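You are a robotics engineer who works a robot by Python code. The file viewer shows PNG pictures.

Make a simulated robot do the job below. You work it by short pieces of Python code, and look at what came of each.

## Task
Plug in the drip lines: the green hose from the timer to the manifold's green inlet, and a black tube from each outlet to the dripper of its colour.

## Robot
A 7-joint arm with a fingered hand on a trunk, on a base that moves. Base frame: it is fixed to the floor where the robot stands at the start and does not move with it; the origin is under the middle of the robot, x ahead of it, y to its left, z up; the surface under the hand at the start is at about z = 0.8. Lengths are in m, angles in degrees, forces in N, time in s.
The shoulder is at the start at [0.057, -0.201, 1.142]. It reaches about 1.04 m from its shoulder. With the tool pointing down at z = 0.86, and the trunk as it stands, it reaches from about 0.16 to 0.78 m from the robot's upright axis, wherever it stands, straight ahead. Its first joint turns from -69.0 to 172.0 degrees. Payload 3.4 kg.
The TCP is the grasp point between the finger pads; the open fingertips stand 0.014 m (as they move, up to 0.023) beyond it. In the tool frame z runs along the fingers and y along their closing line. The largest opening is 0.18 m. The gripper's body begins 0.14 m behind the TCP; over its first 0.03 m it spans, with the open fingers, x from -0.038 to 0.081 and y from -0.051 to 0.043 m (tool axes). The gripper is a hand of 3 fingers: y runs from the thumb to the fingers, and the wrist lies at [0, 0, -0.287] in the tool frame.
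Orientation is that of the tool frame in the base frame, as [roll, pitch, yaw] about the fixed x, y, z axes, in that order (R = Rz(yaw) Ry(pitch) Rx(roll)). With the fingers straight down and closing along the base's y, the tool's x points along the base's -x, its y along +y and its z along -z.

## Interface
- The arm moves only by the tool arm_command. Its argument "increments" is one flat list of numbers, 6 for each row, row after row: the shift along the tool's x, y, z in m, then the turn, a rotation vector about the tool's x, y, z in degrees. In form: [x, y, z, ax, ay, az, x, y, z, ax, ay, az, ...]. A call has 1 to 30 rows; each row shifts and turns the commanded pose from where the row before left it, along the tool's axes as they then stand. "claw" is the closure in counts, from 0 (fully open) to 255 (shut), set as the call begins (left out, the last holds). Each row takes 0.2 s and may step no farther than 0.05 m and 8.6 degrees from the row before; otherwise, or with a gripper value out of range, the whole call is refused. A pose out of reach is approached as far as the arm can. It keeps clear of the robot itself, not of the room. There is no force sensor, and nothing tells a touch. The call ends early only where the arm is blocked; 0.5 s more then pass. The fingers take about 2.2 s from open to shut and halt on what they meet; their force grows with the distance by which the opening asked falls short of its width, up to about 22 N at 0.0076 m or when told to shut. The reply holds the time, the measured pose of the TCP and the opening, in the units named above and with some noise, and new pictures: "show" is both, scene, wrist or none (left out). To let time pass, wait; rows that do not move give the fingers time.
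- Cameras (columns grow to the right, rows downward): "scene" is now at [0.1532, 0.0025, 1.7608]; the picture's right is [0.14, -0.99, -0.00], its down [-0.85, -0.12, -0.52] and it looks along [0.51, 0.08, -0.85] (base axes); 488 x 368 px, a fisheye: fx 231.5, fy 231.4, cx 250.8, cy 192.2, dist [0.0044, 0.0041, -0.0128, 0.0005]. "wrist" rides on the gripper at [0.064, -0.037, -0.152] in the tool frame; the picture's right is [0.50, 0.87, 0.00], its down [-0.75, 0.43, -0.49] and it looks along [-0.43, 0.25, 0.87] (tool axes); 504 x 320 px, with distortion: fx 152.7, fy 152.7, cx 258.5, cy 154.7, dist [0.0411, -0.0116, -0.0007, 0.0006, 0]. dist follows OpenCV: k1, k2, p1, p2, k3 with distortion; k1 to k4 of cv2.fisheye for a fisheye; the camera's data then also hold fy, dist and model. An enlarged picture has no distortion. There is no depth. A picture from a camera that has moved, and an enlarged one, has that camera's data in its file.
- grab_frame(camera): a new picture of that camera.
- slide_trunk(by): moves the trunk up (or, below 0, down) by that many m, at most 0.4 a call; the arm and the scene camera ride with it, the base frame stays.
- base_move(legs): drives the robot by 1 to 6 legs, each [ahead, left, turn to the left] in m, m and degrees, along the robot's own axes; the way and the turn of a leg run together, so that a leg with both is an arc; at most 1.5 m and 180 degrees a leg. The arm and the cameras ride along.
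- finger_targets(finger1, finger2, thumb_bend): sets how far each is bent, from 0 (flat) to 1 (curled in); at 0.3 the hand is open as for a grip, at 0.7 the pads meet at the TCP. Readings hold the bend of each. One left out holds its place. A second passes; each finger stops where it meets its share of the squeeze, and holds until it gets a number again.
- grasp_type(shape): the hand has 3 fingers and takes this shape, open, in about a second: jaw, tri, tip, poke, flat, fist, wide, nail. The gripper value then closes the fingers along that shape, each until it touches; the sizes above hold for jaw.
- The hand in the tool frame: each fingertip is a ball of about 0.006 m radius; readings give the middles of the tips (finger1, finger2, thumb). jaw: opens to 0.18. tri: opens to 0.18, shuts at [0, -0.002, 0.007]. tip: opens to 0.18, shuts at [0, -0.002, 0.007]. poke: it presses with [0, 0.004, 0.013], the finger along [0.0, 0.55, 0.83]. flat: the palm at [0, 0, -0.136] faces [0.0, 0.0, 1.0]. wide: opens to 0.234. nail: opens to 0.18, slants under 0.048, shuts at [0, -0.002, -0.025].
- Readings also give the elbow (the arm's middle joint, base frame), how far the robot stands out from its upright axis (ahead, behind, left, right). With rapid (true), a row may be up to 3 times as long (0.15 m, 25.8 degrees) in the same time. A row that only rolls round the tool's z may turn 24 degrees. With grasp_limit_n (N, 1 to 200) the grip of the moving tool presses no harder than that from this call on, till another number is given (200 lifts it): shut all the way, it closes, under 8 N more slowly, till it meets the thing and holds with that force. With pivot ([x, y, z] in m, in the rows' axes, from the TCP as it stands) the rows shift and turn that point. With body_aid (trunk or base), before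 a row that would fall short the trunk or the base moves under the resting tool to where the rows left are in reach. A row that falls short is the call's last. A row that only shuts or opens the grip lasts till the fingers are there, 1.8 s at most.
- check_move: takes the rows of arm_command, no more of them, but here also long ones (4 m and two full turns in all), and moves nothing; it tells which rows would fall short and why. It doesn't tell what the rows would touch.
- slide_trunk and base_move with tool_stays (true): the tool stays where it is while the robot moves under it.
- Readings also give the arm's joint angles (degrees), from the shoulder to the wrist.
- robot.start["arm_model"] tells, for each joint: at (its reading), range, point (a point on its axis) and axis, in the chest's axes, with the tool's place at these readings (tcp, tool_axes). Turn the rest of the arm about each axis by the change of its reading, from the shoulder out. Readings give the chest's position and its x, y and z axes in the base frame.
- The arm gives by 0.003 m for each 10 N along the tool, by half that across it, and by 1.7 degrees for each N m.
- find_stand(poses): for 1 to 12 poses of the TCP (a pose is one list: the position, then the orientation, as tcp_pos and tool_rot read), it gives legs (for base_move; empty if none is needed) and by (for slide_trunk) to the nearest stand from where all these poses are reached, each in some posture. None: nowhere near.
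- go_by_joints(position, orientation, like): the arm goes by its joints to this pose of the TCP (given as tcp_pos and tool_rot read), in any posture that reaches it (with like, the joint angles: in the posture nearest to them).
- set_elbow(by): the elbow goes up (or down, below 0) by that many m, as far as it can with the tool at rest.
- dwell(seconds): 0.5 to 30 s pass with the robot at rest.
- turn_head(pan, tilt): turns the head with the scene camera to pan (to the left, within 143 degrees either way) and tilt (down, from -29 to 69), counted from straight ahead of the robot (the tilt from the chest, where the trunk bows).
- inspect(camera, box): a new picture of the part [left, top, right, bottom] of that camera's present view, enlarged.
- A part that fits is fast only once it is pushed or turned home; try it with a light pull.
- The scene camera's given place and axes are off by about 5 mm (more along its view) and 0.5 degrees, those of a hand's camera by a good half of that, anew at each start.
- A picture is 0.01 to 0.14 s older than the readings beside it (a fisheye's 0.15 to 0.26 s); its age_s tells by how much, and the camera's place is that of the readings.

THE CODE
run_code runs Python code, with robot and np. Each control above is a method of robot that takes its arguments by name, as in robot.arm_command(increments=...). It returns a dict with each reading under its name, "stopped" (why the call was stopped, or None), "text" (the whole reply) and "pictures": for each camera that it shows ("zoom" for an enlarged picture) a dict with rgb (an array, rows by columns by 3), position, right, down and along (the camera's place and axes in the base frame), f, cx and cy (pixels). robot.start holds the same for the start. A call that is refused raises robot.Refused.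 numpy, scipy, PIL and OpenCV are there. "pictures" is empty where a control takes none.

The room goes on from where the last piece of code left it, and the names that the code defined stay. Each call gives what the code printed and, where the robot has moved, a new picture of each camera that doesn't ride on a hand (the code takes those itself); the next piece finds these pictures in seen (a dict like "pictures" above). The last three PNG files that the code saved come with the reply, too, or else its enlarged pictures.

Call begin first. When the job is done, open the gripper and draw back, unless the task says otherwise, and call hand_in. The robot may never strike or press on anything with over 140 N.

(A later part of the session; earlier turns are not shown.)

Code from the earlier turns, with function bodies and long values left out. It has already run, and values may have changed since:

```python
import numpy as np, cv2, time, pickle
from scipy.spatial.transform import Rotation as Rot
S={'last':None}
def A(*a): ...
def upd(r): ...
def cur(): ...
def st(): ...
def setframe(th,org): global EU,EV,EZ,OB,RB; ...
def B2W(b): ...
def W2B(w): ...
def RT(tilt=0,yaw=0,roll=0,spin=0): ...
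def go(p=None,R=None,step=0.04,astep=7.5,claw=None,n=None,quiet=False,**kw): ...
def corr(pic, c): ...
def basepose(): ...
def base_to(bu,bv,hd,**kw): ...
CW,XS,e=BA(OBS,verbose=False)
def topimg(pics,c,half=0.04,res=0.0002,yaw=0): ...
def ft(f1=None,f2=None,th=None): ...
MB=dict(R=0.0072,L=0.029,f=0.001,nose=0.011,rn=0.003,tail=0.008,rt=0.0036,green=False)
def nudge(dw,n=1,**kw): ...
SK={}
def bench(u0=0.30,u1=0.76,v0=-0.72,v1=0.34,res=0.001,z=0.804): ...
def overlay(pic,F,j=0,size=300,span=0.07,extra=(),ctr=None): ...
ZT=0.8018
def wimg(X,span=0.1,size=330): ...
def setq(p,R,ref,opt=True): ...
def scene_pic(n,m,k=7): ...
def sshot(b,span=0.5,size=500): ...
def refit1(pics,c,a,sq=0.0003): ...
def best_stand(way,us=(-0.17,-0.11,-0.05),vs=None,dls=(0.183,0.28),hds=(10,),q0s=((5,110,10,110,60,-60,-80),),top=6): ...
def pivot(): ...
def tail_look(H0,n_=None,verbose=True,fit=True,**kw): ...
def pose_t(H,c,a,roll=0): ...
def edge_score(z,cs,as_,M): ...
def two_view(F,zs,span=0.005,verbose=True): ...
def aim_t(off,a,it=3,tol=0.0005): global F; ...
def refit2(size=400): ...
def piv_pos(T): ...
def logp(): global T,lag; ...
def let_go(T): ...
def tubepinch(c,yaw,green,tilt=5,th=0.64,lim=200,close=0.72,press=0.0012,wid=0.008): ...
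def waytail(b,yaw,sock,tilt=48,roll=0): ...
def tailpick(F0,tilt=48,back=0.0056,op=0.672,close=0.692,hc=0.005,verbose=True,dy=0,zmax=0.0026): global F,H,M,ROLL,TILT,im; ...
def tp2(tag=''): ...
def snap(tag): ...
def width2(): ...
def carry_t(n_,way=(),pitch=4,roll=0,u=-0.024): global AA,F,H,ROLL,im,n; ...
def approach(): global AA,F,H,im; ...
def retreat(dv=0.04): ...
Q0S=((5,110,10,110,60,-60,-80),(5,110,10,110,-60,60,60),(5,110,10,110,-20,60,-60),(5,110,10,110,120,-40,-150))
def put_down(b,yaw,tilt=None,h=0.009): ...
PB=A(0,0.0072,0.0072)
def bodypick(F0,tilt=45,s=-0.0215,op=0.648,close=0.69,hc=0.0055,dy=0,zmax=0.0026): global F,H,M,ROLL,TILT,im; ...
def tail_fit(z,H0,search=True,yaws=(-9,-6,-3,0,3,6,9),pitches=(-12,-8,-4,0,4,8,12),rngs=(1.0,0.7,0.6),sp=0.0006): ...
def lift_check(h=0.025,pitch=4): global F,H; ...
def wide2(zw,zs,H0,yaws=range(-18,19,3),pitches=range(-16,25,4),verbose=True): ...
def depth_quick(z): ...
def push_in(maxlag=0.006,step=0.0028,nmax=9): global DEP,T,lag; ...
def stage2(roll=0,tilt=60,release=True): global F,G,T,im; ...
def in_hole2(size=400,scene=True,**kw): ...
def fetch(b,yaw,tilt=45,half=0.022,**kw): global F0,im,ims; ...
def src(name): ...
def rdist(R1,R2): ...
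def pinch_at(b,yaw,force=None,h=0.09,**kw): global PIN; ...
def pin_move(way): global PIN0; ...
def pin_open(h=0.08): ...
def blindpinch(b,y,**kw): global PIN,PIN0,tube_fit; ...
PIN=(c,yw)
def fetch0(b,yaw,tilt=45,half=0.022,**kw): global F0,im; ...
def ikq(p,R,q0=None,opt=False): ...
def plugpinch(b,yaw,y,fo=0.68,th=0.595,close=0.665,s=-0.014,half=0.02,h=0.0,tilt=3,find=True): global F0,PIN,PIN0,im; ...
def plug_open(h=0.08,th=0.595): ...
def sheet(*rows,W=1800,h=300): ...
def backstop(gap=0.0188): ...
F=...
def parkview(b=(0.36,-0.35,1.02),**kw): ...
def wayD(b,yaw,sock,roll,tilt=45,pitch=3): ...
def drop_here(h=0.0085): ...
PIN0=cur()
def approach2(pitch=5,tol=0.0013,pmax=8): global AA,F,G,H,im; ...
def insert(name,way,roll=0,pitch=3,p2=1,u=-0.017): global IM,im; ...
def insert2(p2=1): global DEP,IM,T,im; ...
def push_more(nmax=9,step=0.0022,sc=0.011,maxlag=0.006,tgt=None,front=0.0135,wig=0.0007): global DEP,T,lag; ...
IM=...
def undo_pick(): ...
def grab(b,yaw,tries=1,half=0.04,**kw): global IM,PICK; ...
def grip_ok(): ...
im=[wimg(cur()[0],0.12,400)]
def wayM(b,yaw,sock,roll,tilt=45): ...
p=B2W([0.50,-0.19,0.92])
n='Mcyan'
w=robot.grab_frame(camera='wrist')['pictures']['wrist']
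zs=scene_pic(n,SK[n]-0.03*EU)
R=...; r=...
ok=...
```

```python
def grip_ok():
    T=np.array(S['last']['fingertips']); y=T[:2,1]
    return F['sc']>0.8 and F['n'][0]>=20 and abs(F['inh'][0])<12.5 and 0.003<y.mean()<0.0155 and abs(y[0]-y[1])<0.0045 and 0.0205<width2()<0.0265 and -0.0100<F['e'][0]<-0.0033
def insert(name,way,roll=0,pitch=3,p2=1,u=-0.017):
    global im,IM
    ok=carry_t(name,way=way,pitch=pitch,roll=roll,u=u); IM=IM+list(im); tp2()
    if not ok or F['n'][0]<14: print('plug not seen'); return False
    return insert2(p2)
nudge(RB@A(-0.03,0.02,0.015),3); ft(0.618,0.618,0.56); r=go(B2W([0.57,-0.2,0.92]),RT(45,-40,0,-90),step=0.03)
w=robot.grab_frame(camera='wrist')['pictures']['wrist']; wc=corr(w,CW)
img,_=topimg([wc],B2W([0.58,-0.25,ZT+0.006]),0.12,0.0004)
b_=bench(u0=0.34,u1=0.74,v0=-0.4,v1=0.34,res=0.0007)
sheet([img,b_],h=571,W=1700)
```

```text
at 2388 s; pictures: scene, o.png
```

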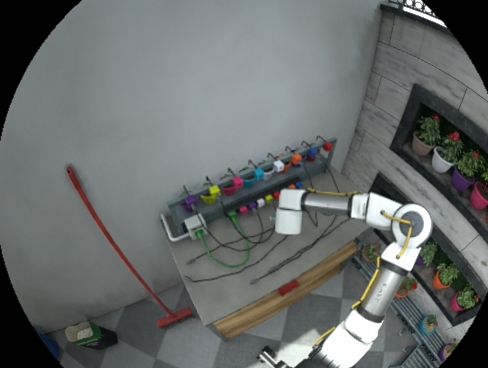

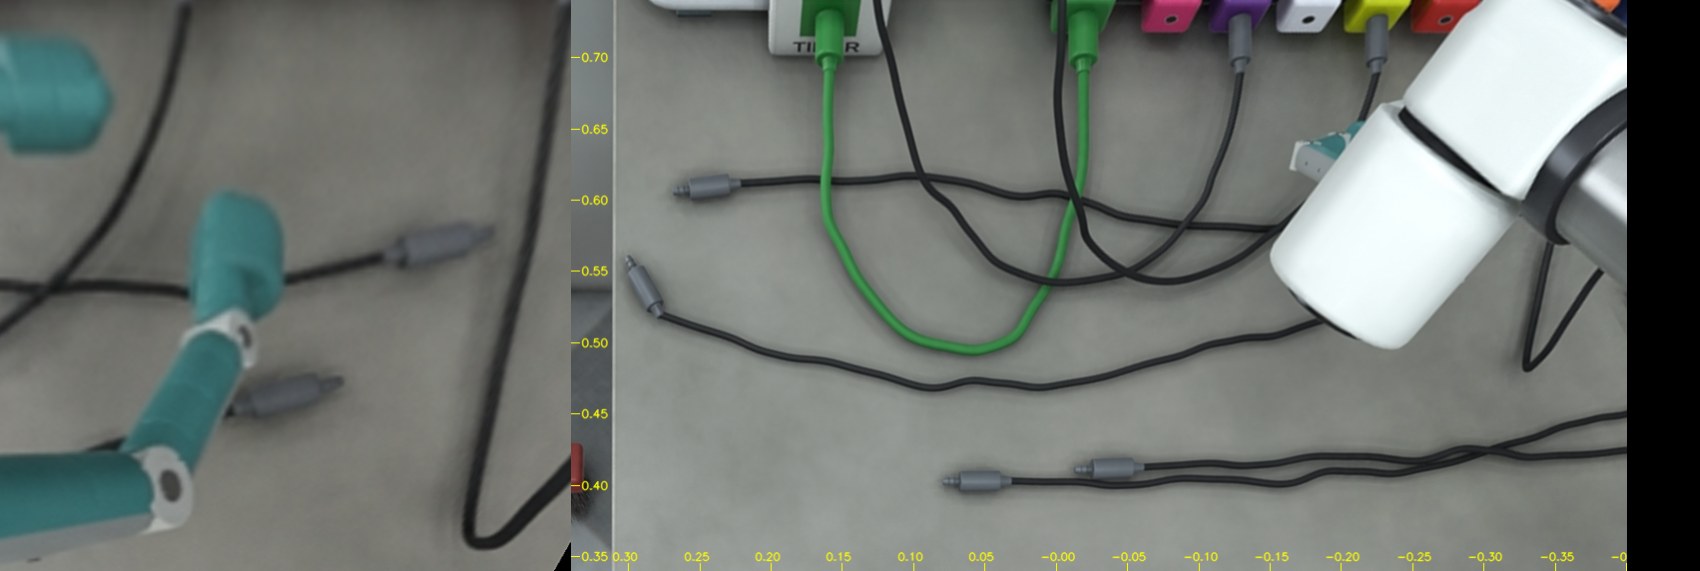

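```python
r=go(B2W([0.52,-0.19,0.91]),RT(45,-76,0,-90),step=0.03); print(S['last']['joint angles'])
ok=grab((0.534,-0.25),-76,tries=2,tilt=45,s=-0.0203,th=0.56); print(ok,S['last']['joint angles'])
if ok:
    ok=insert('Mcyan',[([0.59,-0.255,0.845],-50,3,-10),([0.645,-0.28,0.848],-18,3,-15)],roll=-14); print(ok,S['last']['joint angles'])
sheet(IM)
```

```text
[-16.7, 134.1, 15.9, 103.3, -97.1, 84.5, 121.1]
hunt [ 0.535 -0.262  0.809] -76 1.94
bodypick err mm: s -0.6 y -0.7 z 1.6 [66] plug z 5.9 [[0.0169, 0.0079, 0.0072], [-0.0167, 0.0078, 0.008]]
   now s -0.8 y -1.0 z 2.7 [[0.0171, 0.0087, 0.0074], [-0.0157, 0.0095, 0.0075]]
   now s -0.6 y -1.3 z 0.4 [[0.0174, 0.0075, 0.007], [-0.0174, 0.0079, 0.0052]]
a [ 13.3   9.1   6.5 -13.    9.9   5.2  -0.1 -37.8   6.7] [0.66, 0.66, 0.56]
b z 816.2 [ 11.6   3.9   8.1 -12.2   4.9   8.1  -0.1 -37.8   6.7] [0.67, 0.67, 0.56]
2403.2  ang [-75.3   5.8] inhand [-0.2 42.6] e [-7.1 -0.9 -0.8] [54] rms 0.64 sc 1.94 piv [-0.7  1.   6. ]
width 22.4 [ 10.5   1.3   5.9 -11.9   0.7   6.   -0.1 -37.8   6.7] [0.69, 0.68, 0.56]
bad grip
hunt [ 0.539 -0.264  0.809] -75 1.98
bodypick err mm: s 0.1 y 0.2 z 1.9 [70] plug z 5.8 [[0.0166, 0.0104, 0.0073], [-0.0172, 0.0093, 0.0079]]
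   now s -0.1 y -0.4 z 2.3 [[0.0166, 0.0104, 0.0073], [-0.0172, 0.0093, 0.0079]]
   now s 0.6 y 0.1 z 1.8 [[0.0168, 0.0084, 0.0071], [-0.0165, 0.0078, 0.007]]
a [ 13.3   7.8   4.8 -13.9   9.5   5.1  -0.1 -37.8   6.7] [0.66, 0.66, 0.56]
b z 815.6 [  9.7   5.1   8.3 -11.5   5.6   8.9  -0.1 -37.8   6.7] [0.68, 0.67, 0.56]
2419.0  ang [-72.5   6.5] inhand [ 2.7 41.8] e [-4.9 -1.8  0.3] [55] rms 0.58 sc 2.02 piv [1.9 0.9 7.2]
width 23.0 [ 13.4   1.2   6.8  -9.6   0.7   7.6  -0.1 -37.8   6.7] [0.67, 0.69, 0.56]
bad grip
False [-25.0, 129.4, 13.0, 99.9, -105.9, 76.7, 123.6]
at 2424 s; pictures: scene, o.png
```

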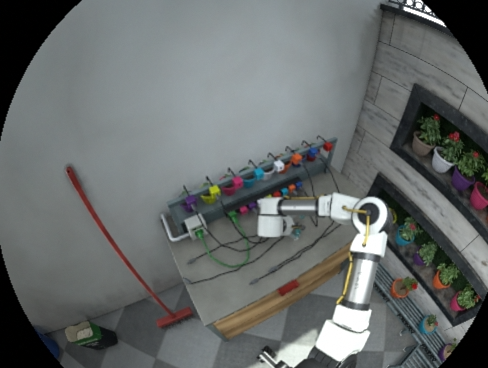

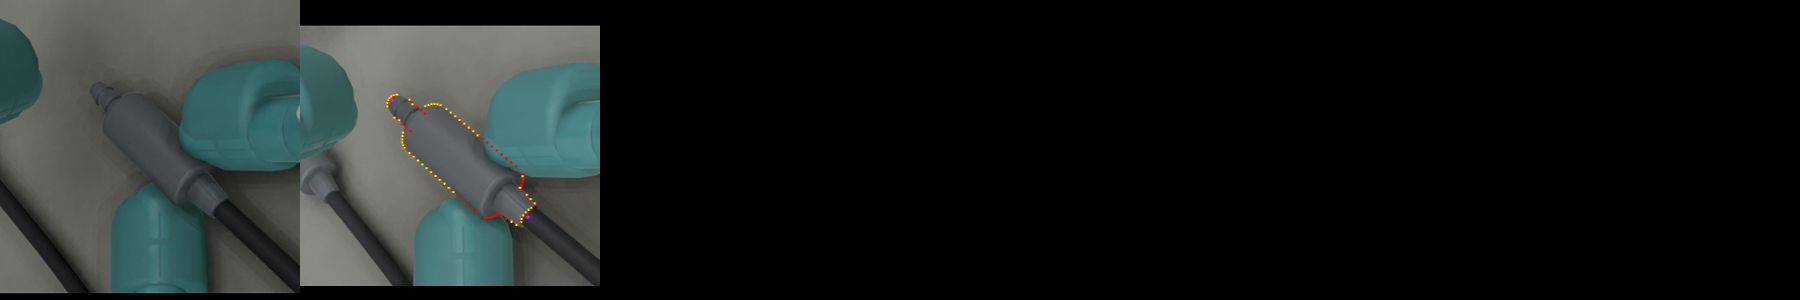

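```python
def grip_ok():
    T=np.array(S['last']['fingertips']); y=T[:2,1]
    return F['sc']>0.8 and F['n'][0]>=20 and abs(F['inh'][0])<12.5 and 0.0005<y.mean()<0.0155 and abs(y[0]-y[1])<0.0045 and 0.0205<width2()<0.0265 and -0.0100<F['e'][0]<-0.0033
ok=grab((0.536,-0.252),-75,tries=2,tilt=45,s=-0.0205,th=0.56,hc=0.0052); print(ok,S['last']['joint angles'])
if ok:
    ok=insert('Mcyan',[([0.59,-0.255,0.845],-50,3,-10),([0.645,-0.28,0.848],-18,3,-15)],roll=-14); print(ok,S['last']['joint angles'])
sheet(IM)
```

```text
hunt [ 0.544 -0.261  0.809] -75 1.92
bodypick err mm: s -0.7 y 0.0 z 0.7 [63] plug z 5.7 [[0.0176, 0.0084, 0.0072], [-0.0174, 0.0092, 0.0075]]
   now s -0.3 y 0.9 z 1.9 [[0.0176, 0.0084, 0.0072], [-0.0191, 0.0103, 0.0074]]
   now s 0.1 y -0.2 z -0.6 [[0.0167, 0.0074, 0.0065], [-0.0171, 0.0078, 0.0064]]
a [ 12.3   9.3   4.6 -13.2   9.7   6.1  -0.1 -37.8   6.7] [0.66, 0.66, 0.56]
b z 815.4 [ 11.9   2.3   8.  -11.4   2.1   9.2  -0.1 -37.8   6.7] [0.67, 0.68, 0.56]
2436.4  ang [-73.2   6.2] inhand [ 4.4 42.7] e [-6.5 -0.1 -0.4] [52] rms 0.55 sc 2.00 piv [1.7 0.8 7. ]
width 21.3 [ 12.3   0.2   7.8  -9.    1.3   6.1  -0.1 -37.8   6.7] [0.68, 0.69, 0.56]
True [-29.5, 133.7, 14.4, 98.0, -105.0, 78.7, 127.7]
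True width 22.3 [-2.6, 120.5, -15.7, 91.9, -105.7, 21.1, 42.3]
2441.0 holes 3 True tip [-17.7  -3.7  -7.6] ang [-5.8 -0.3] inhand [-0.5 46.9] e [-5.7 -1.9 -1.2] [46] rms 0.67 sc 1.61 piv [-1.2  4.   7. ]
two views: t [ 3.  -0.5] sc 1.52 [46, 35] rms 0.73 tip [-16.6  -3.5  -8.9] [-5.9  1. ] e [-4.7 -1.6 -3.3] sd [0.08 0.04 0.11 0.15 0.28]
 [ 10.    2.7   6.2 -12.3   5.3   7.9  -0.1 -37.8   6.7] [0.69, 0.67, 0.56]
  aim [-4.3  0.7 -0.1] [-0.1  0.9] 3 True
two views: t [ 1.  -0.5] sc 0.04 [1, 0] rms 0.00 tip [-4.   1.6 -0.2] [1.  2.1] e [-3.   3.9 -6.6] sd [19.99  3.85 19.76 19.88 20.  ]
poor fit
 [ 10.5   5.5   6.9  -1.2   2.9   3.4  -0.1 -37.8   6.7] [0.68, 0.71, 0.56]
False [-2.4, 120.7, -19.4, 88.2, -86.6, 13.9, 19.2]
at 2446 s; pictures: scene, o.png
```

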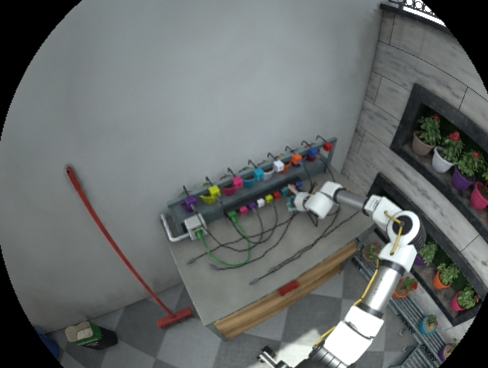

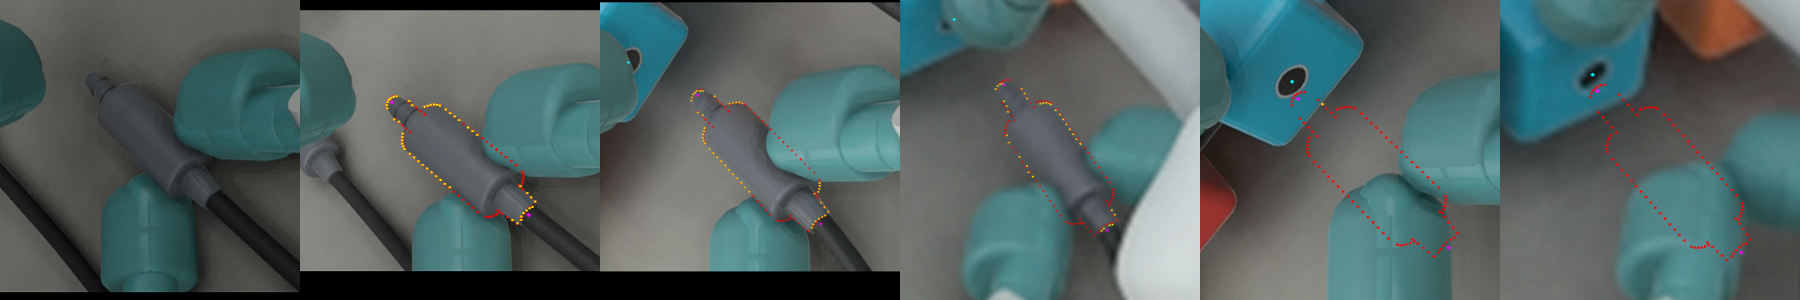

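```python
nudge(RB@A(-0.025,0.02,0.02),3); ft(0.618,0.618,0.56); r=go(B2W([0.58,-0.22,0.92]),RT(45,-30,0,-90),step=0.03)
w=robot.grab_frame(camera='wrist')['pictures']['wrist']; wc=corr(w,CW)
img,_=topimg([wc],B2W([0.61,-0.28,ZT+0.006]),0.12,0.0004)
b_=bench(u0=0.34,u1=0.74,v0=-0.4,v1=0.34,res=0.0007)
sheet([img,b_],h=571,W=1700)
```

```text
at 2451 s; pictures: scene, o.png
```

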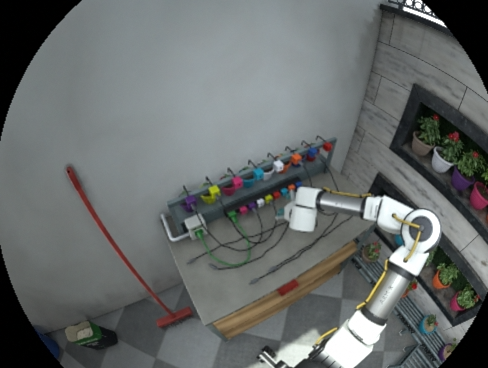

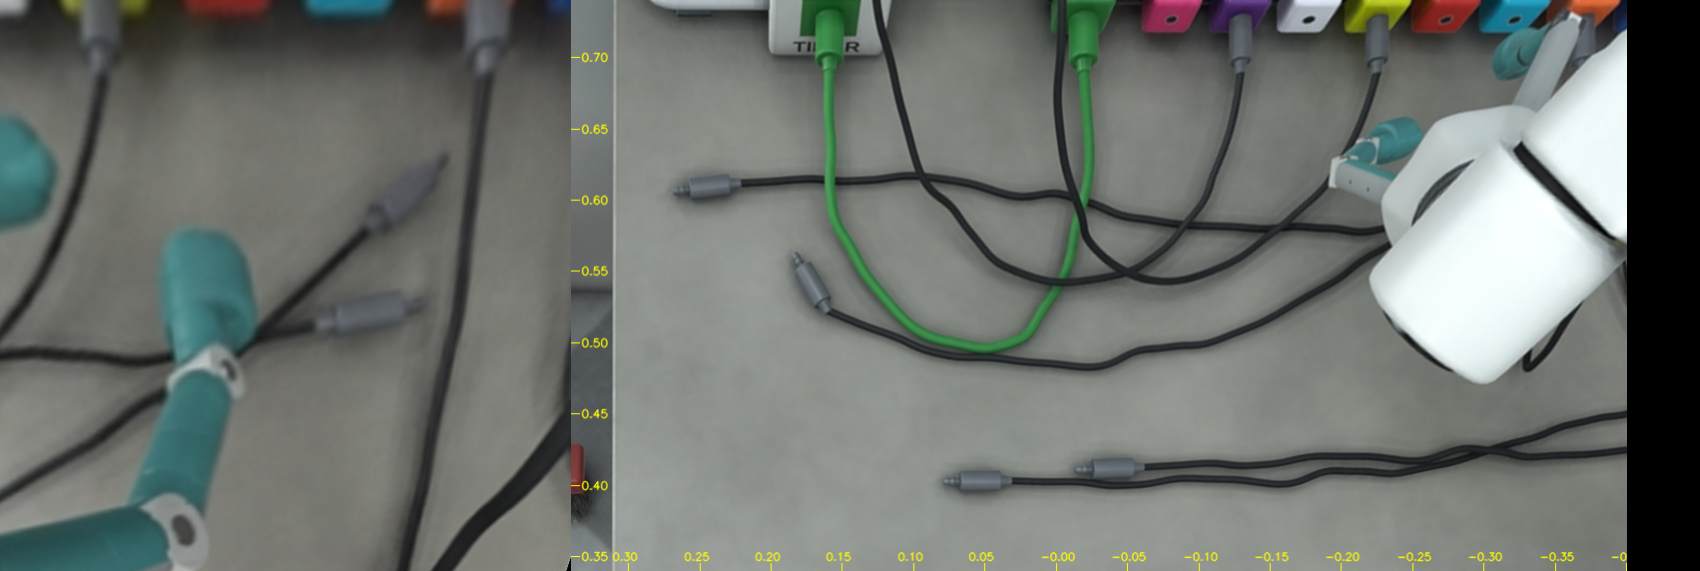

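```python
r=go(B2W([0.48,-0.12,1.02]),RT(25,0,0,-90),step=0.04); print(S['last']['joint angles'])
base_to(-0.11,0.44,10); print(basepose())
r=go(B2W([0.5,0.2,1.0]),RT(3,170,0,0),step=0.04); print(S['last']['joint angles'])
ok=setq(B2W([0.59,0.25,0.93]),RT(3,275,0,0),[-30,130,30,80,-55,70,-135]); print(ok,S['last']['joint angles'])
if ok:
    P=plugpinch((0.608,0.243),95,275); print(P,S['last']['joint angles'])
    if P is not None:
        ok=pin_move([(0.608,0.247,0.008,0),(0.612,0.33,0.01,0)]); im.append(bench(u0=0.44,u1=0.74,v0=-0.4,v1=0.34,res=0.001))
    sheet(im)
```

```text
[29.9, 126.6, -12.7, 107.6, -62.7, 63.2, 19.3]
base [-0.1099  0.4365 10.53  ]
[-0.1101  0.4366 10.53  ]
[-12.6, 135.5, 20.9, 87.1, -47.3, 84.5, -57.2]
setq [ -40.  137.   48.   74.  -64.   86. -155.] e 0.000 m 10 zmin 0.93 umax 0.59 0.59
t 2460.9 p [0.5443, 0.3374, 0.9291] rot [-179.9, 3.1, 104.1] w 0.0412 q [-37.7, 137.7, 45.2, 74.7, -61.6, 85.1, -155.3] base [-0.1761, 0.4144, 19.4] trunk [-0.184, 0.358]
True [-37.7, 137.7, 45.2, 74.7, -61.6, 85.1, -155.3]
plug [0.609  0.2435 0.8086] 97 sc 2.41 [83]
z 0.0 0.0
width 22.4 [  9.7   6.9   7.7  -8.7   6.9   8.9  -0.5 -15.5   9.9] [0.67, 0.67, 0.67]
(array([0.5691, 0.3352, 0.8086]), np.float64(97.1985450810462)) [-47.9, 138.7, 42.5, 72.5, -63.4, 73.6, -158.1]
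True width 22.2
True width 22.2
at 2471 s; pictures: scene, o.png
```

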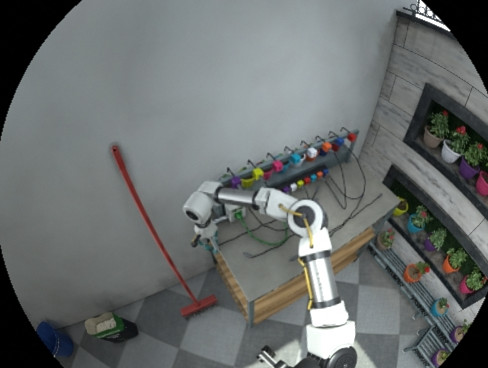

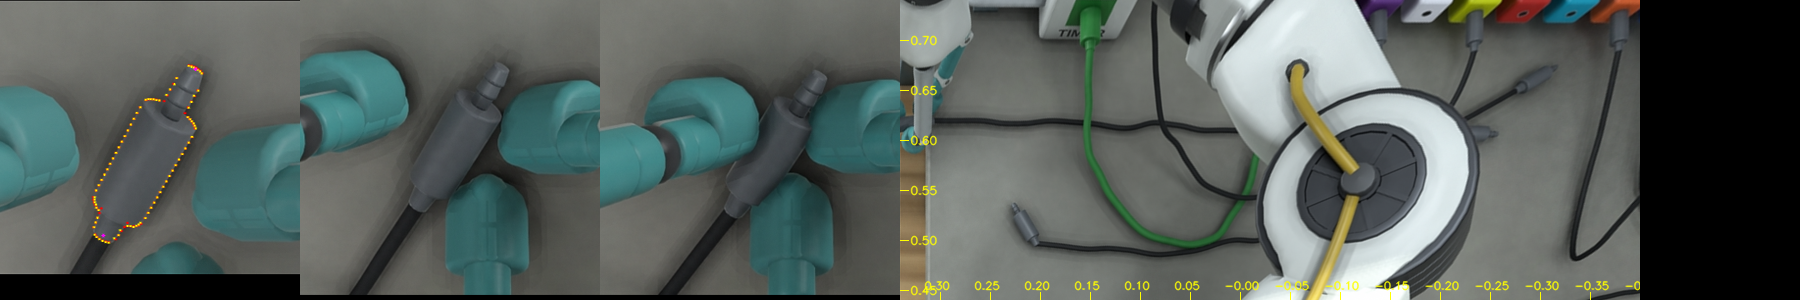

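```python
r=upd(robot.set_elbow(by=-0.15)); st()
im=[sshot([0.6,-0.2,0.81],0.3,450)]
pin_move([(0.612,0.37,0.01,0)]); im.append(sshot([0.6,-0.2,0.81],0.3,450)); st()
sheet(im,h=450,W=1500)
```

```text
t 2472.0 p [0.5579, 0.4218, 0.8267] rot [179.7, 3.0, 105.7] w 0.0091 q [-66.2, 140.9, 76.7, 69.6, -82.7, 88.8, -147.0] base [-0.1762, 0.4144, 19.4] trunk [-0.184, 0.358]
True width 22.2
t 2473.8 p [0.5532, 0.4604, 0.8255] rot [179.5, 3.2, 105.6] w 0.0091 q [-62.0, 146.5, 68.3, 67.7, -76.2, 84.5, -145.4] base [-0.1761, 0.4144, 19.4] trunk [-0.184, 0.358]
at 2474 s; pictures: scene, o.png
```

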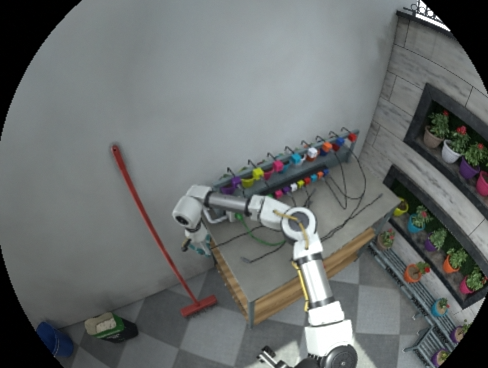

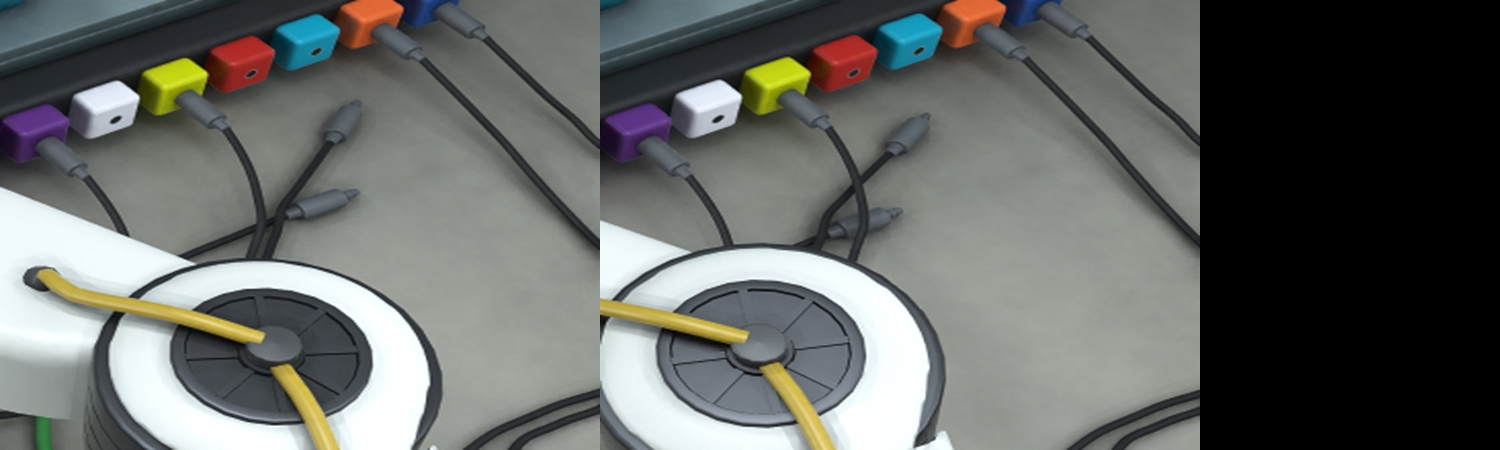

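```python
pin_move([(0.57,0.40,0.08,0)]); st(); im=[sshot([0.6,-0.1,0.81],0.4,450)]
pin_move([(0.54,0.40,0.18,0)]); st(); im.append(sshot([0.6,-0.1,0.81],0.4,450))
sheet(im,h=600,W=1600)
```

```text
True width 22.2
t 2475.4 p [0.5046, 0.4843, 0.8968] rot [179.4, 3.2, 105.6] w 0.0091 q [-56.0, 146.5, 72.1, 74.7, -74.4, 90.9, -138.2] base [-0.176, 0.4145, 19.4] trunk [-0.184, 0.358]
True width 22.2
t 2477.3 p [0.4758, 0.4808, 0.994] rot [180.0, 3.1, 106.2] w 0.0091 q [-56.9, 146.7, 82.8, 73.6, -76.3, 102.0, -136.9] base [-0.1762, 0.4144, 19.4] trunk [-0.184, 0.358]
at 2477 s; pictures: scene, o.png
```

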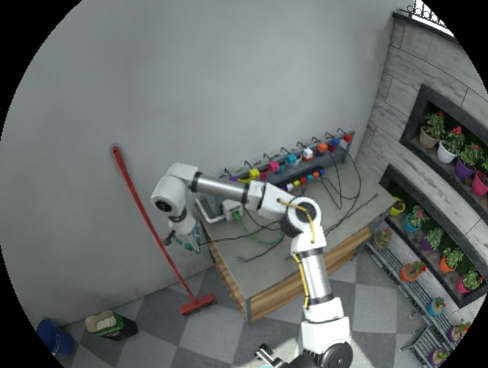

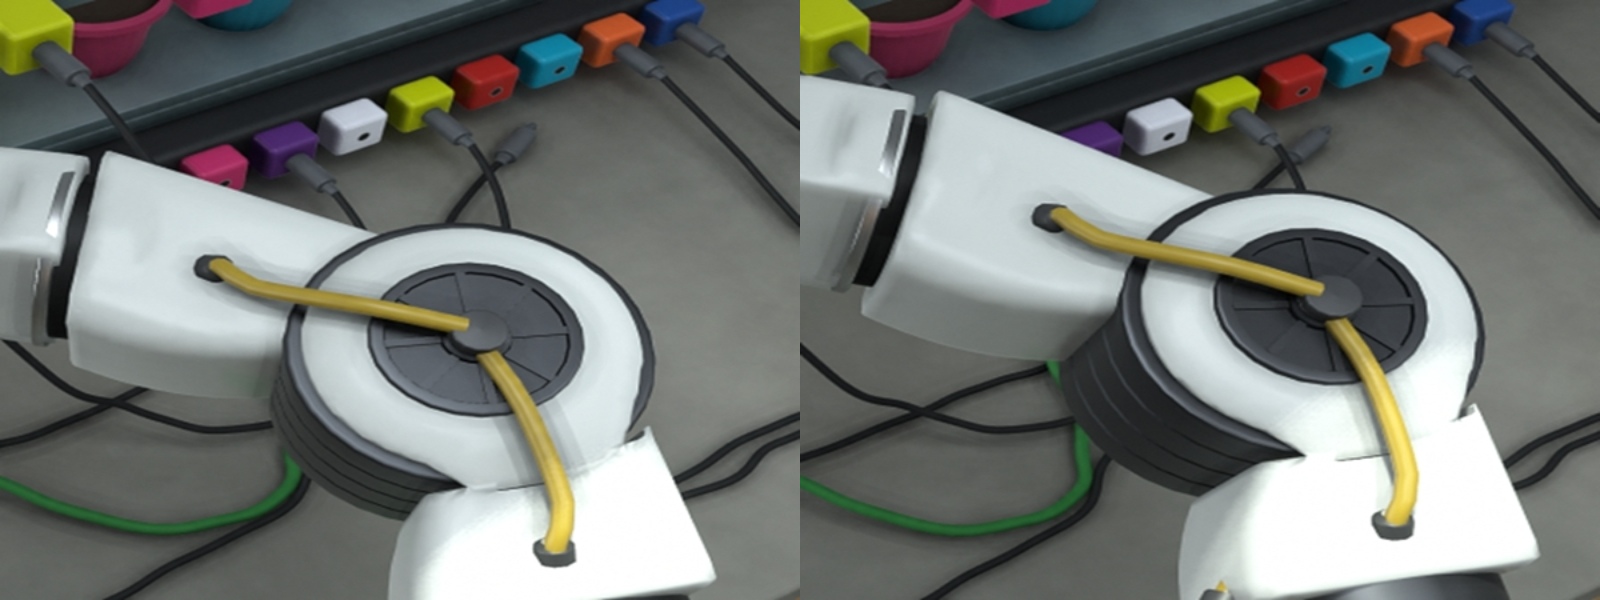

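```python
im=[]
for by in (0.12,0.11):
    r=upd(robot.slide_trunk(by=by)); st(); tp2(); im.append(sshot([0.58,0.15,0.85],0.5,450))
w=robot.grab_frame(camera='wrist')['pictures']['wrist']; im.append(w['rgb'])
sheet(im,h=450,W=1900)
```

```text
t 2478.4 p [0.4752, 0.4812, 1.0028] rot [179.9, 3.1, 106.2] w 0.0091 q [-61.7, 146.8, 90.1, 72.8, -81.1, 106.0, -136.6] base [-0.1759, 0.4145, 19.4] trunk [-0.208, 0.335]
 [  9.7   6.9   7.7  -8.7   6.9   8.9  -0.9 -15.3   7.3] [0.67, 0.68, 0.67]
t 2479.3 p [0.476, 0.4795, 1.0035] rot [179.9, 2.8, 106.1] w 0.0091 q [-60.3, 146.6, 88.0, 72.9, -79.5, 104.7, -136.9] base [-0.1762, 0.4144, 19.4] trunk [-0.21, 0.332]
 [  9.7   6.9   7.7  -8.7   6.9   8.9  -0.9 -15.3   7.3] [0.67, 0.68, 0.67]
at 2479 s; pictures: scene, o.png
```

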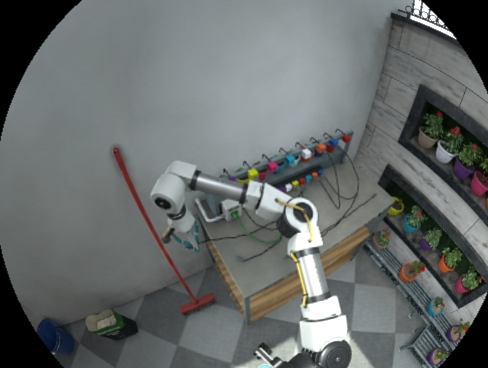

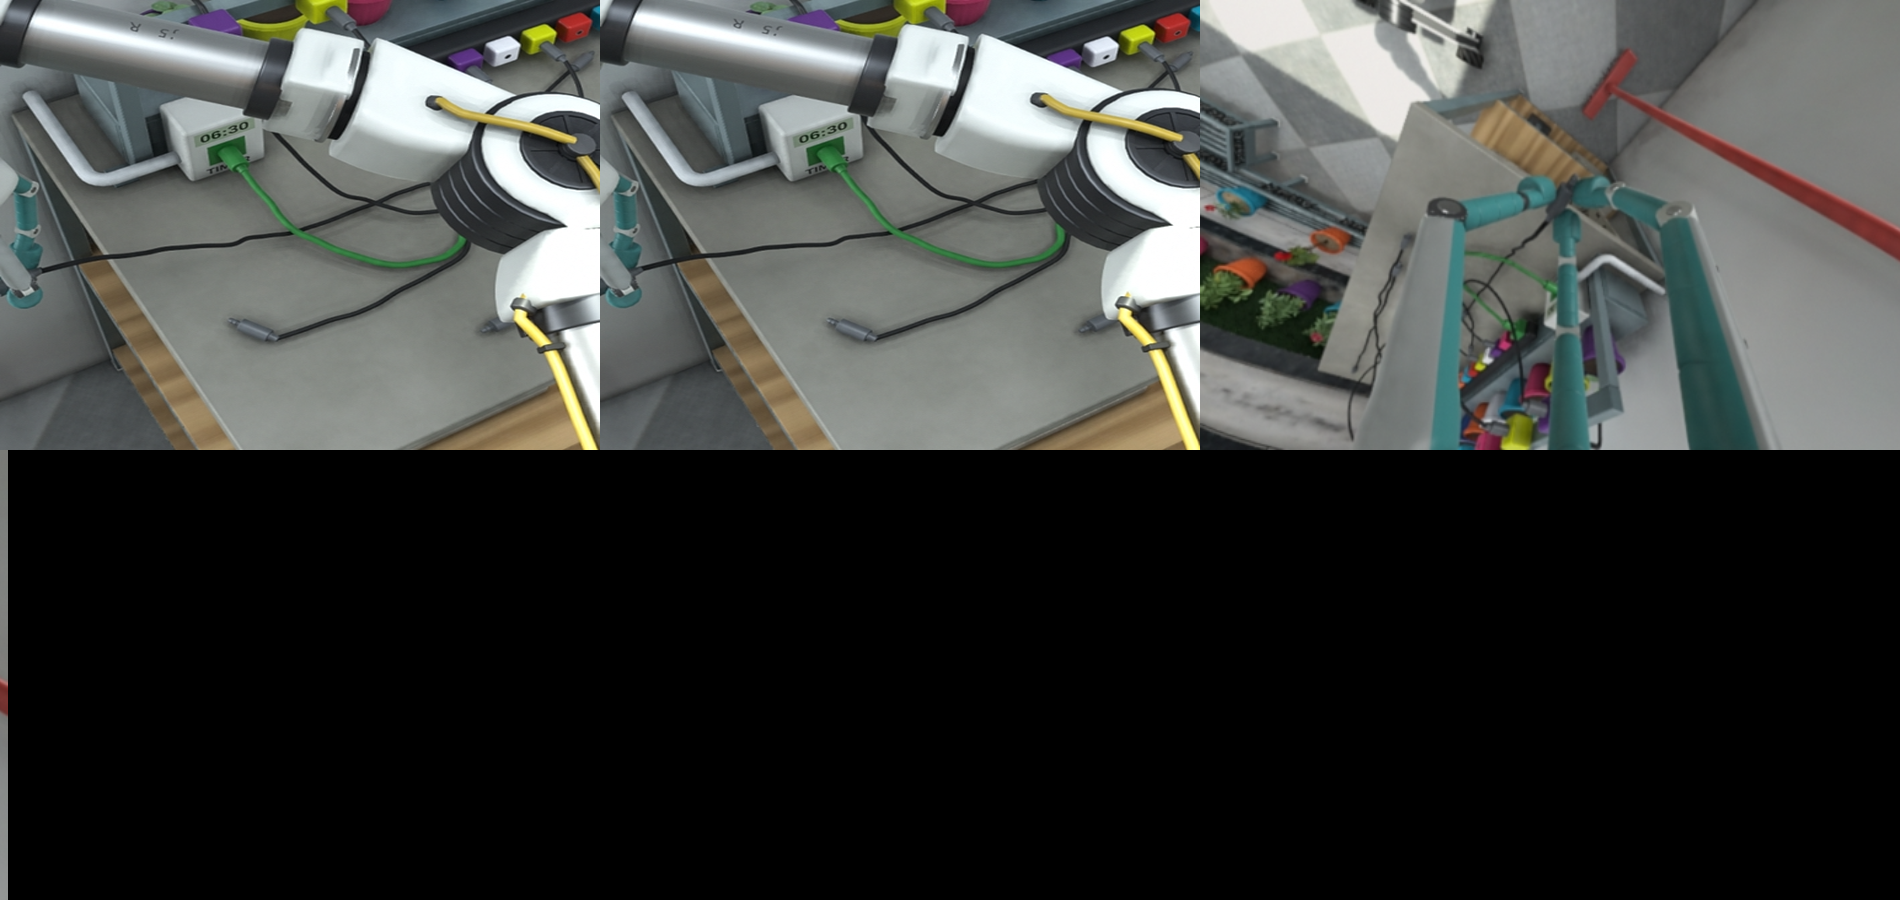

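```python
def pin_pose(u,v,h,dy=0,th=0):
    p0,R0=PIN0; c=PIN[0]; Rr=Rot.from_rotvec(np.radians(th)*EU).as_matrix()@Rot.from_euler('z',dy,degrees=True).as_matrix()
    return B2W([u,v,c[2]+h])+Rr@(p0-c),Rr@R0
im=[]
for wp in [(0.53,0.40,0.28,0,35),(0.50,0.40,0.40,0,55)]:
    r=go(*pin_pose(*wp),step=0.02,astep=6); st(); tp2(); im.append(sshot([0.58,0.15,0.9],0.6,450))
    if not r['ok']: break
sheet(im,h=500,W=1400)
```

```text
t 2481.1 p [0.4665, 0.474, 1.0971] rot [174.6, -31.8, 107.1] w 0.0091 q [-64.5, 128.8, 93.3, 78.4, -59.2, 86.4, -144.5] base [-0.176, 0.4144, 19.4] trunk [-0.21, 0.332]
 [  9.7   6.9   7.7  -8.7   6.9   8.9  -0.9 -15.3   7.3] [0.67, 0.68, 0.67]
t 2483.3 p [0.4373, 0.4681, 1.2143] rot [171.3, -51.2, 109.2] w 0.0091 q [-62.6, 122.5, 98.1, 79.9, -43.9, 81.4, -144.9] base [-0.1761, 0.4144, 19.4] trunk [-0.224, 0.319]
 [  9.7   6.9   7.7  -8.7   6.9   8.9  -0.9 -15.3   7.3] [0.67, 0.68, 0.67]
at 2483 s; pictures: scene, o.png
```

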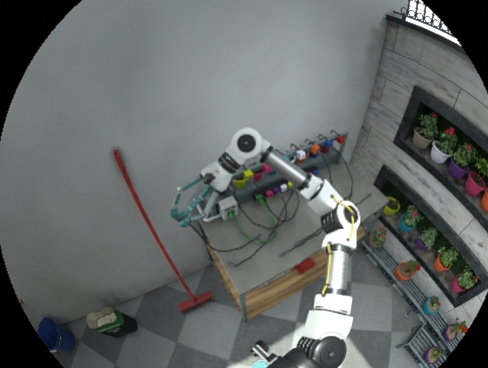

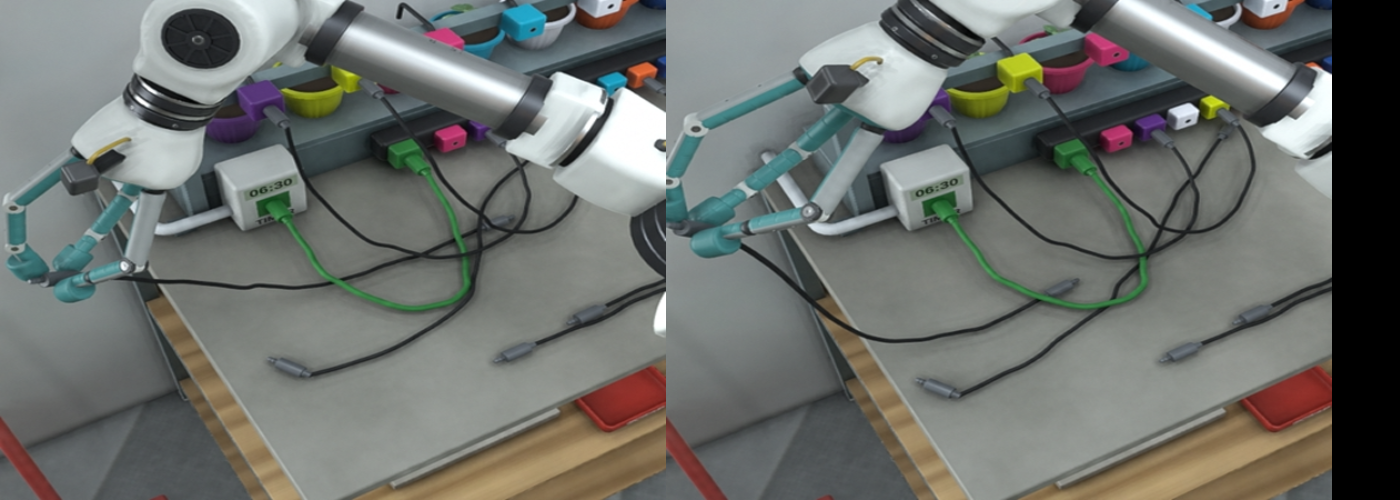

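```python
im=[]
for wp in [(0.47,0.40,0.50,0,70),(0.45,0.33,0.60,0,80)]:
    r=go(*pin_pose(*wp),step=0.015,astep=6); st(); tp2(); im.append(sshot([0.52,0.15,0.9],0.7,450))
    if not r['ok']: break
sheet(im,h=550,W=1500)
```

```text
t 2486.1 p [0.406, 0.4608, 1.3112] rot [163.3, -65.8, 116.3] w 0.0091 q [-61.5, 118.6, 101.7, 82.8, -32.6, 74.7, -144.4] base [-0.1761, 0.4144, 19.4] trunk [-0.224, 0.319]
 [  9.7   6.9   7.7  -8.7   6.9   8.9  -0.9 -15.3   7.3] [0.67, 0.68, 0.67]
t 2488.3 p [0.4005, 0.389, 1.4098] rot [152.9, -75.1, 126.1] w 0.0091 q [-51.4, 115.6, 95.5, 75.3, -20.2, 78.7, -146.7] base [-0.1761, 0.4144, 19.4] trunk [-0.224, 0.319]
 [  9.7   6.9   7.7  -8.7   6.9   8.9  -0.9 -15.3   7.3] [0.67, 0.68, 0.67]
at 2488 s; pictures: scene, o.png
```

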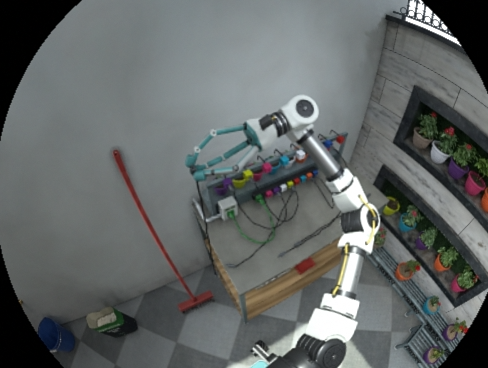

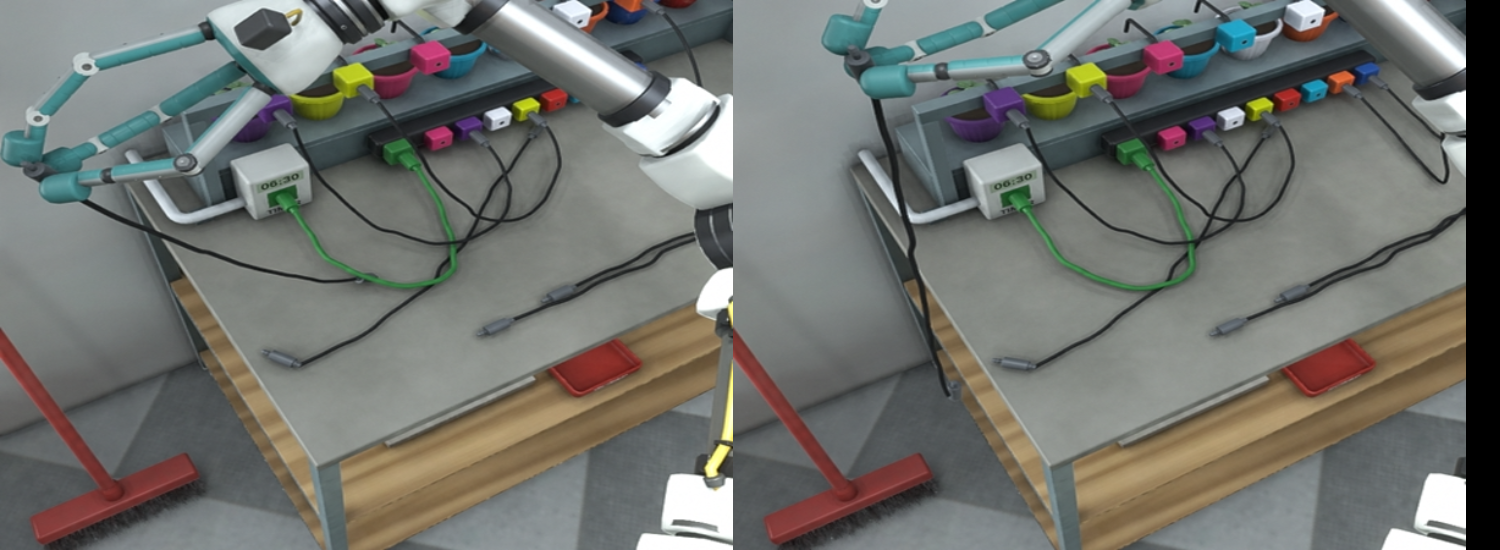

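```python
r=go(*pin_pose(0.44,0.33,0.62,0,80),step=0.015)
base_to(-0.11,0.26,10); print(basepose())
r=go(*pin_pose(0.435,0.235,0.61,0,80),step=0.012); upd(robot.dwell(seconds=3)); st()
im=[sshot([0.45,0.1,0.9],0.7,450)]
for wp in [(0.435,0.225,0.55,0,78),(0.435,0.12,0.48,0,62),(0.44,0.0,0.37,0,35)]:
    r=go(*pin_pose(*wp),step=0.015,astep=6); st()
    if not r['ok']: break
im.append(sshot([0.45,0.1,0.9],0.7,450)); sheet(im,h=550,W=1500)
```

```text
base [-0.1134  0.2578 10.53  ]
[-0.1134  0.258  10.53  ]
t 2501.9 p [0.3987, 0.2947, 1.4215] rot [152.9, -75.4, 126.1] w 0.0091 q [-48.9, 120.6, 96.2, 81.5, -22.0, 68.9, -140.3] base [-0.1519, 0.2376, 19.4] trunk [-0.222, 0.32]
t 2503.5 p [0.3996, 0.282, 1.3627] rot [155.1, -73.5, 123.9] w 0.0089 q [-49.9, 115.4, 94.1, 87.9, -22.4, 67.7, -143.3] base [-0.152, 0.2376, 19.4] trunk [-0.214, 0.328]
t 2505.9 p [0.4166, 0.1807, 1.2912] rot [168.0, -57.8, 111.9] w 0.0089 q [-43.9, 111.3, 88.4, 80.5, -31.4, 89.0, -146.2] base [-0.152, 0.2376, 19.4] trunk [-0.214, 0.328]
t 2508.6 p [0.44, 0.0644, 1.1879] rot [174.9, -31.8, 107.0] w 0.0088 q [-41.8, 109.7, 85.5, 75.5, -52.9, 109.7, -155.1] base [-0.1519, 0.2376, 19.4] trunk [-0.214, 0.328]
at 2509 s; pictures: scene, o.png
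```

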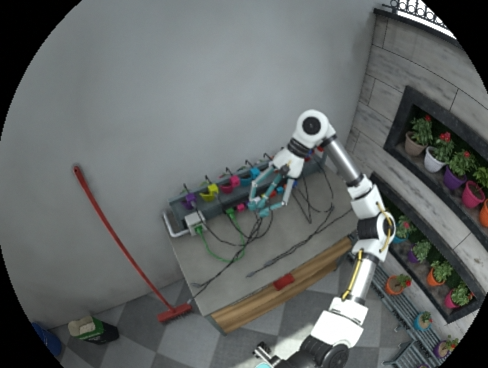

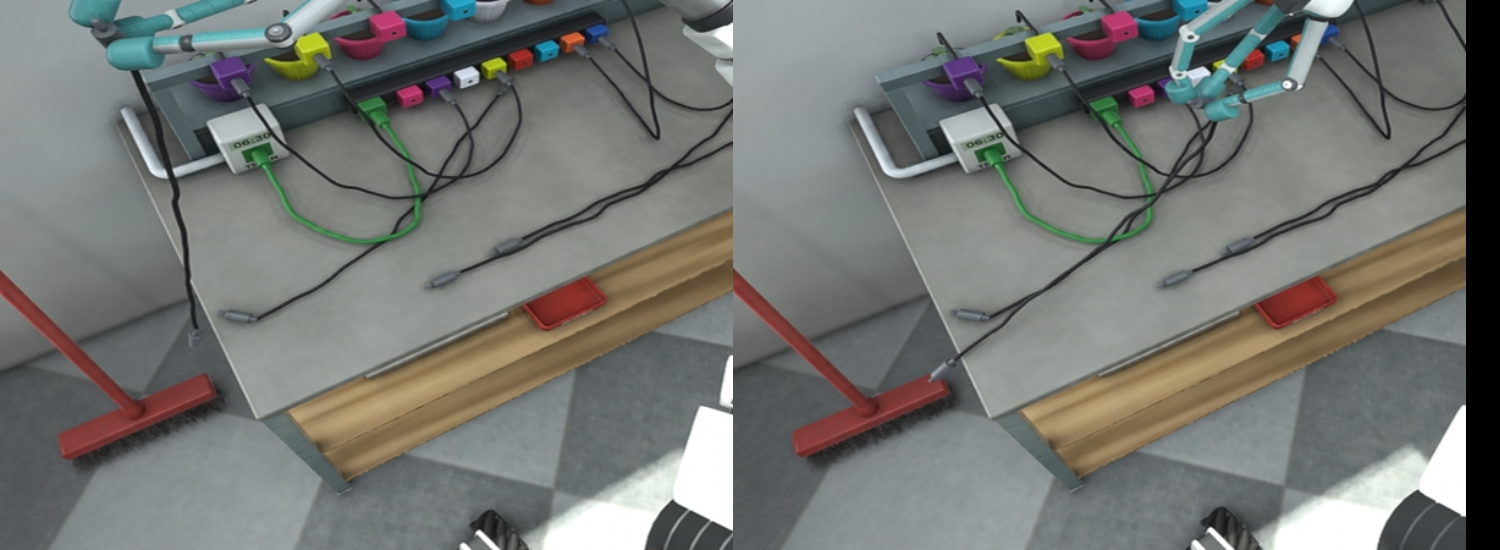

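```python
for wp in [(0.45,-0.08,0.29,-50,10),(0.47,-0.14,0.21,-110,0),(0.53,-0.21,0.11,-145,0),(0.60,-0.255,0.04,-145,0)]:
    r=go(*pin_pose(*wp),step=0.018,astep=7); st()
    if not r['ok']: break
im=[bench(u0=0.34,u1=0.74,v0=-0.45,v1=0.34,res=0.0008),wimg(cur()[0],0.2,500)]; sheet(im,h=500,W=1500)
```

```text
t 2511.1 p [0.4612, -0.0137, 1.1029] rot [-173.6, -4.2, 55.6] w 0.0078 q [-24.5, 112.2, 58.6, 78.4, -67.3, 113.3, -115.2] base [-0.1519, 0.2376, 19.4] trunk [-0.21, 0.332]
t 2513.5 p [0.4866, -0.0711, 1.0281] rot [179.6, 3.1, -4.5] w 0.0078 q [-17.0, 111.7, 38.7, 79.3, -71.8, 105.5, -62.9] base [-0.1519, 0.2376, 19.4] trunk [-0.21, 0.332]
t 2515.6 p [0.5538, -0.1287, 0.9276] rot [179.4, 3.4, -39.0] w 0.0078 q [-28.6, 112.3, 32.6, 66.2, -69.2, 91.9, -42.5] base [-0.1519, 0.2376, 19.4] trunk [-0.21, 0.332]
t 2517.6 p [0.6289, -0.1623, 0.8545] rot [179.7, 2.6, -39.3] w 0.0078 q [-49.9, 120.9, 33.8, 43.8, -57.0, 83.6, -56.7] base [-0.1518, 0.2377, 19.4] trunk [-0.21, 0.332]
at 2518 s; pictures: scene, o.png
```

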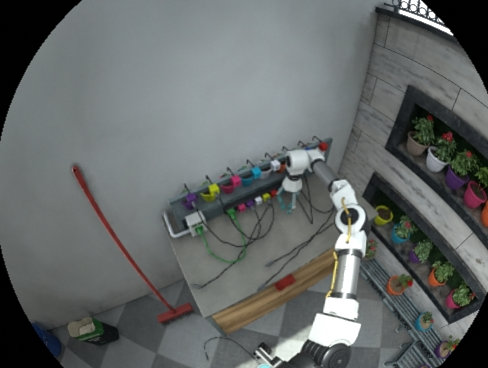

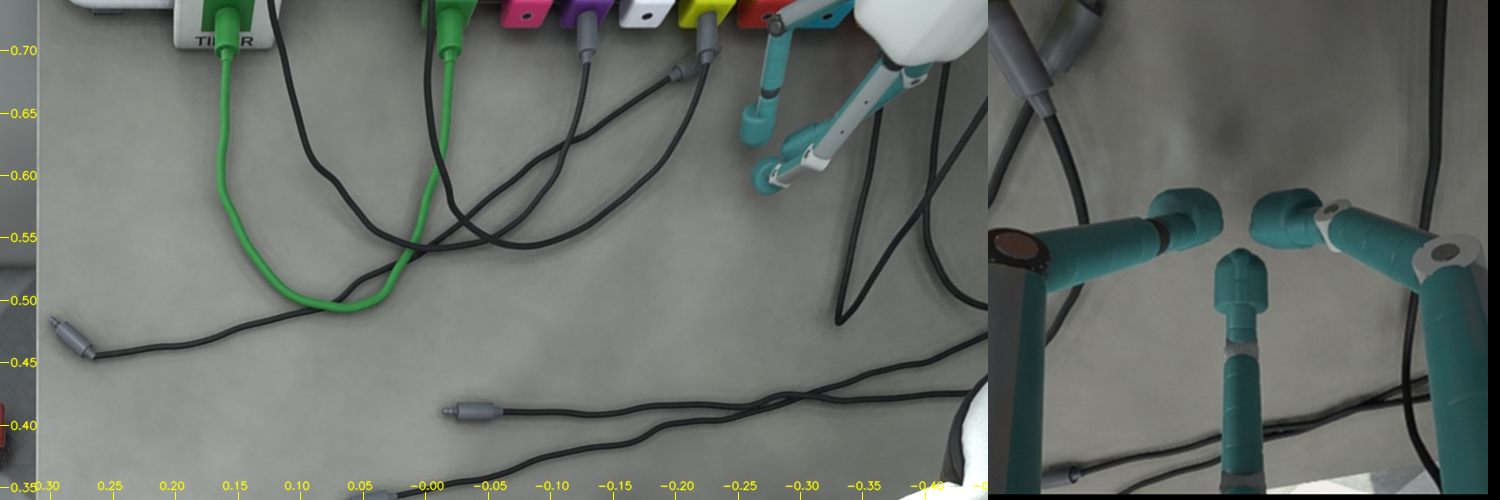

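```python
r=go(B2W([0.52,-0.2,0.95]),cur()[1],step=0.04)
sheet([sshot([0.35,0.03,ZT],0.3,500),sshot([0.15,0.1,0.0],0.9,500)],h=550,W=1500)
import subprocess; print(subprocess.run("grep -il 'floor' *.py; grep -n -i 'floor' *.py | head -20; ls",shell=True,capture_output=True,text=True).stdout)
```

```text
a.png
a10.png
a9.png
b.png
c.png
d.png
f.png
h.png
lib1.py
lib10.py
lib11.py
lib12.py
lib13.py
lib14.py
lib15.py
lib16.py
lib17.py
lib18.py
lib19.py
lib2.py
lib20.py
lib21.py
lib22.py
lib23.py
lib24.py
lib25.py
lib26.py
lib27.py
lib28.py
lib29.py
lib3.py
lib30.py
lib31.py
lib32.py
lib33.py
lib34.py
lib35.py
lib36.py
lib37.py
lib38.py
lib39.py
lib4.py
lib40.py
lib41.py
lib42.py
lib43.py
lib44.py
lib45.py
lib46.py
lib5.py
lib6.py
lib7.py
lib8.py
lib9.py
now.json
o.png
pics
printed.txt
s.png
sA.png
sB.png
w.png
z1.png
z2.png
at 2519 s; pictures: scene, o.png
```

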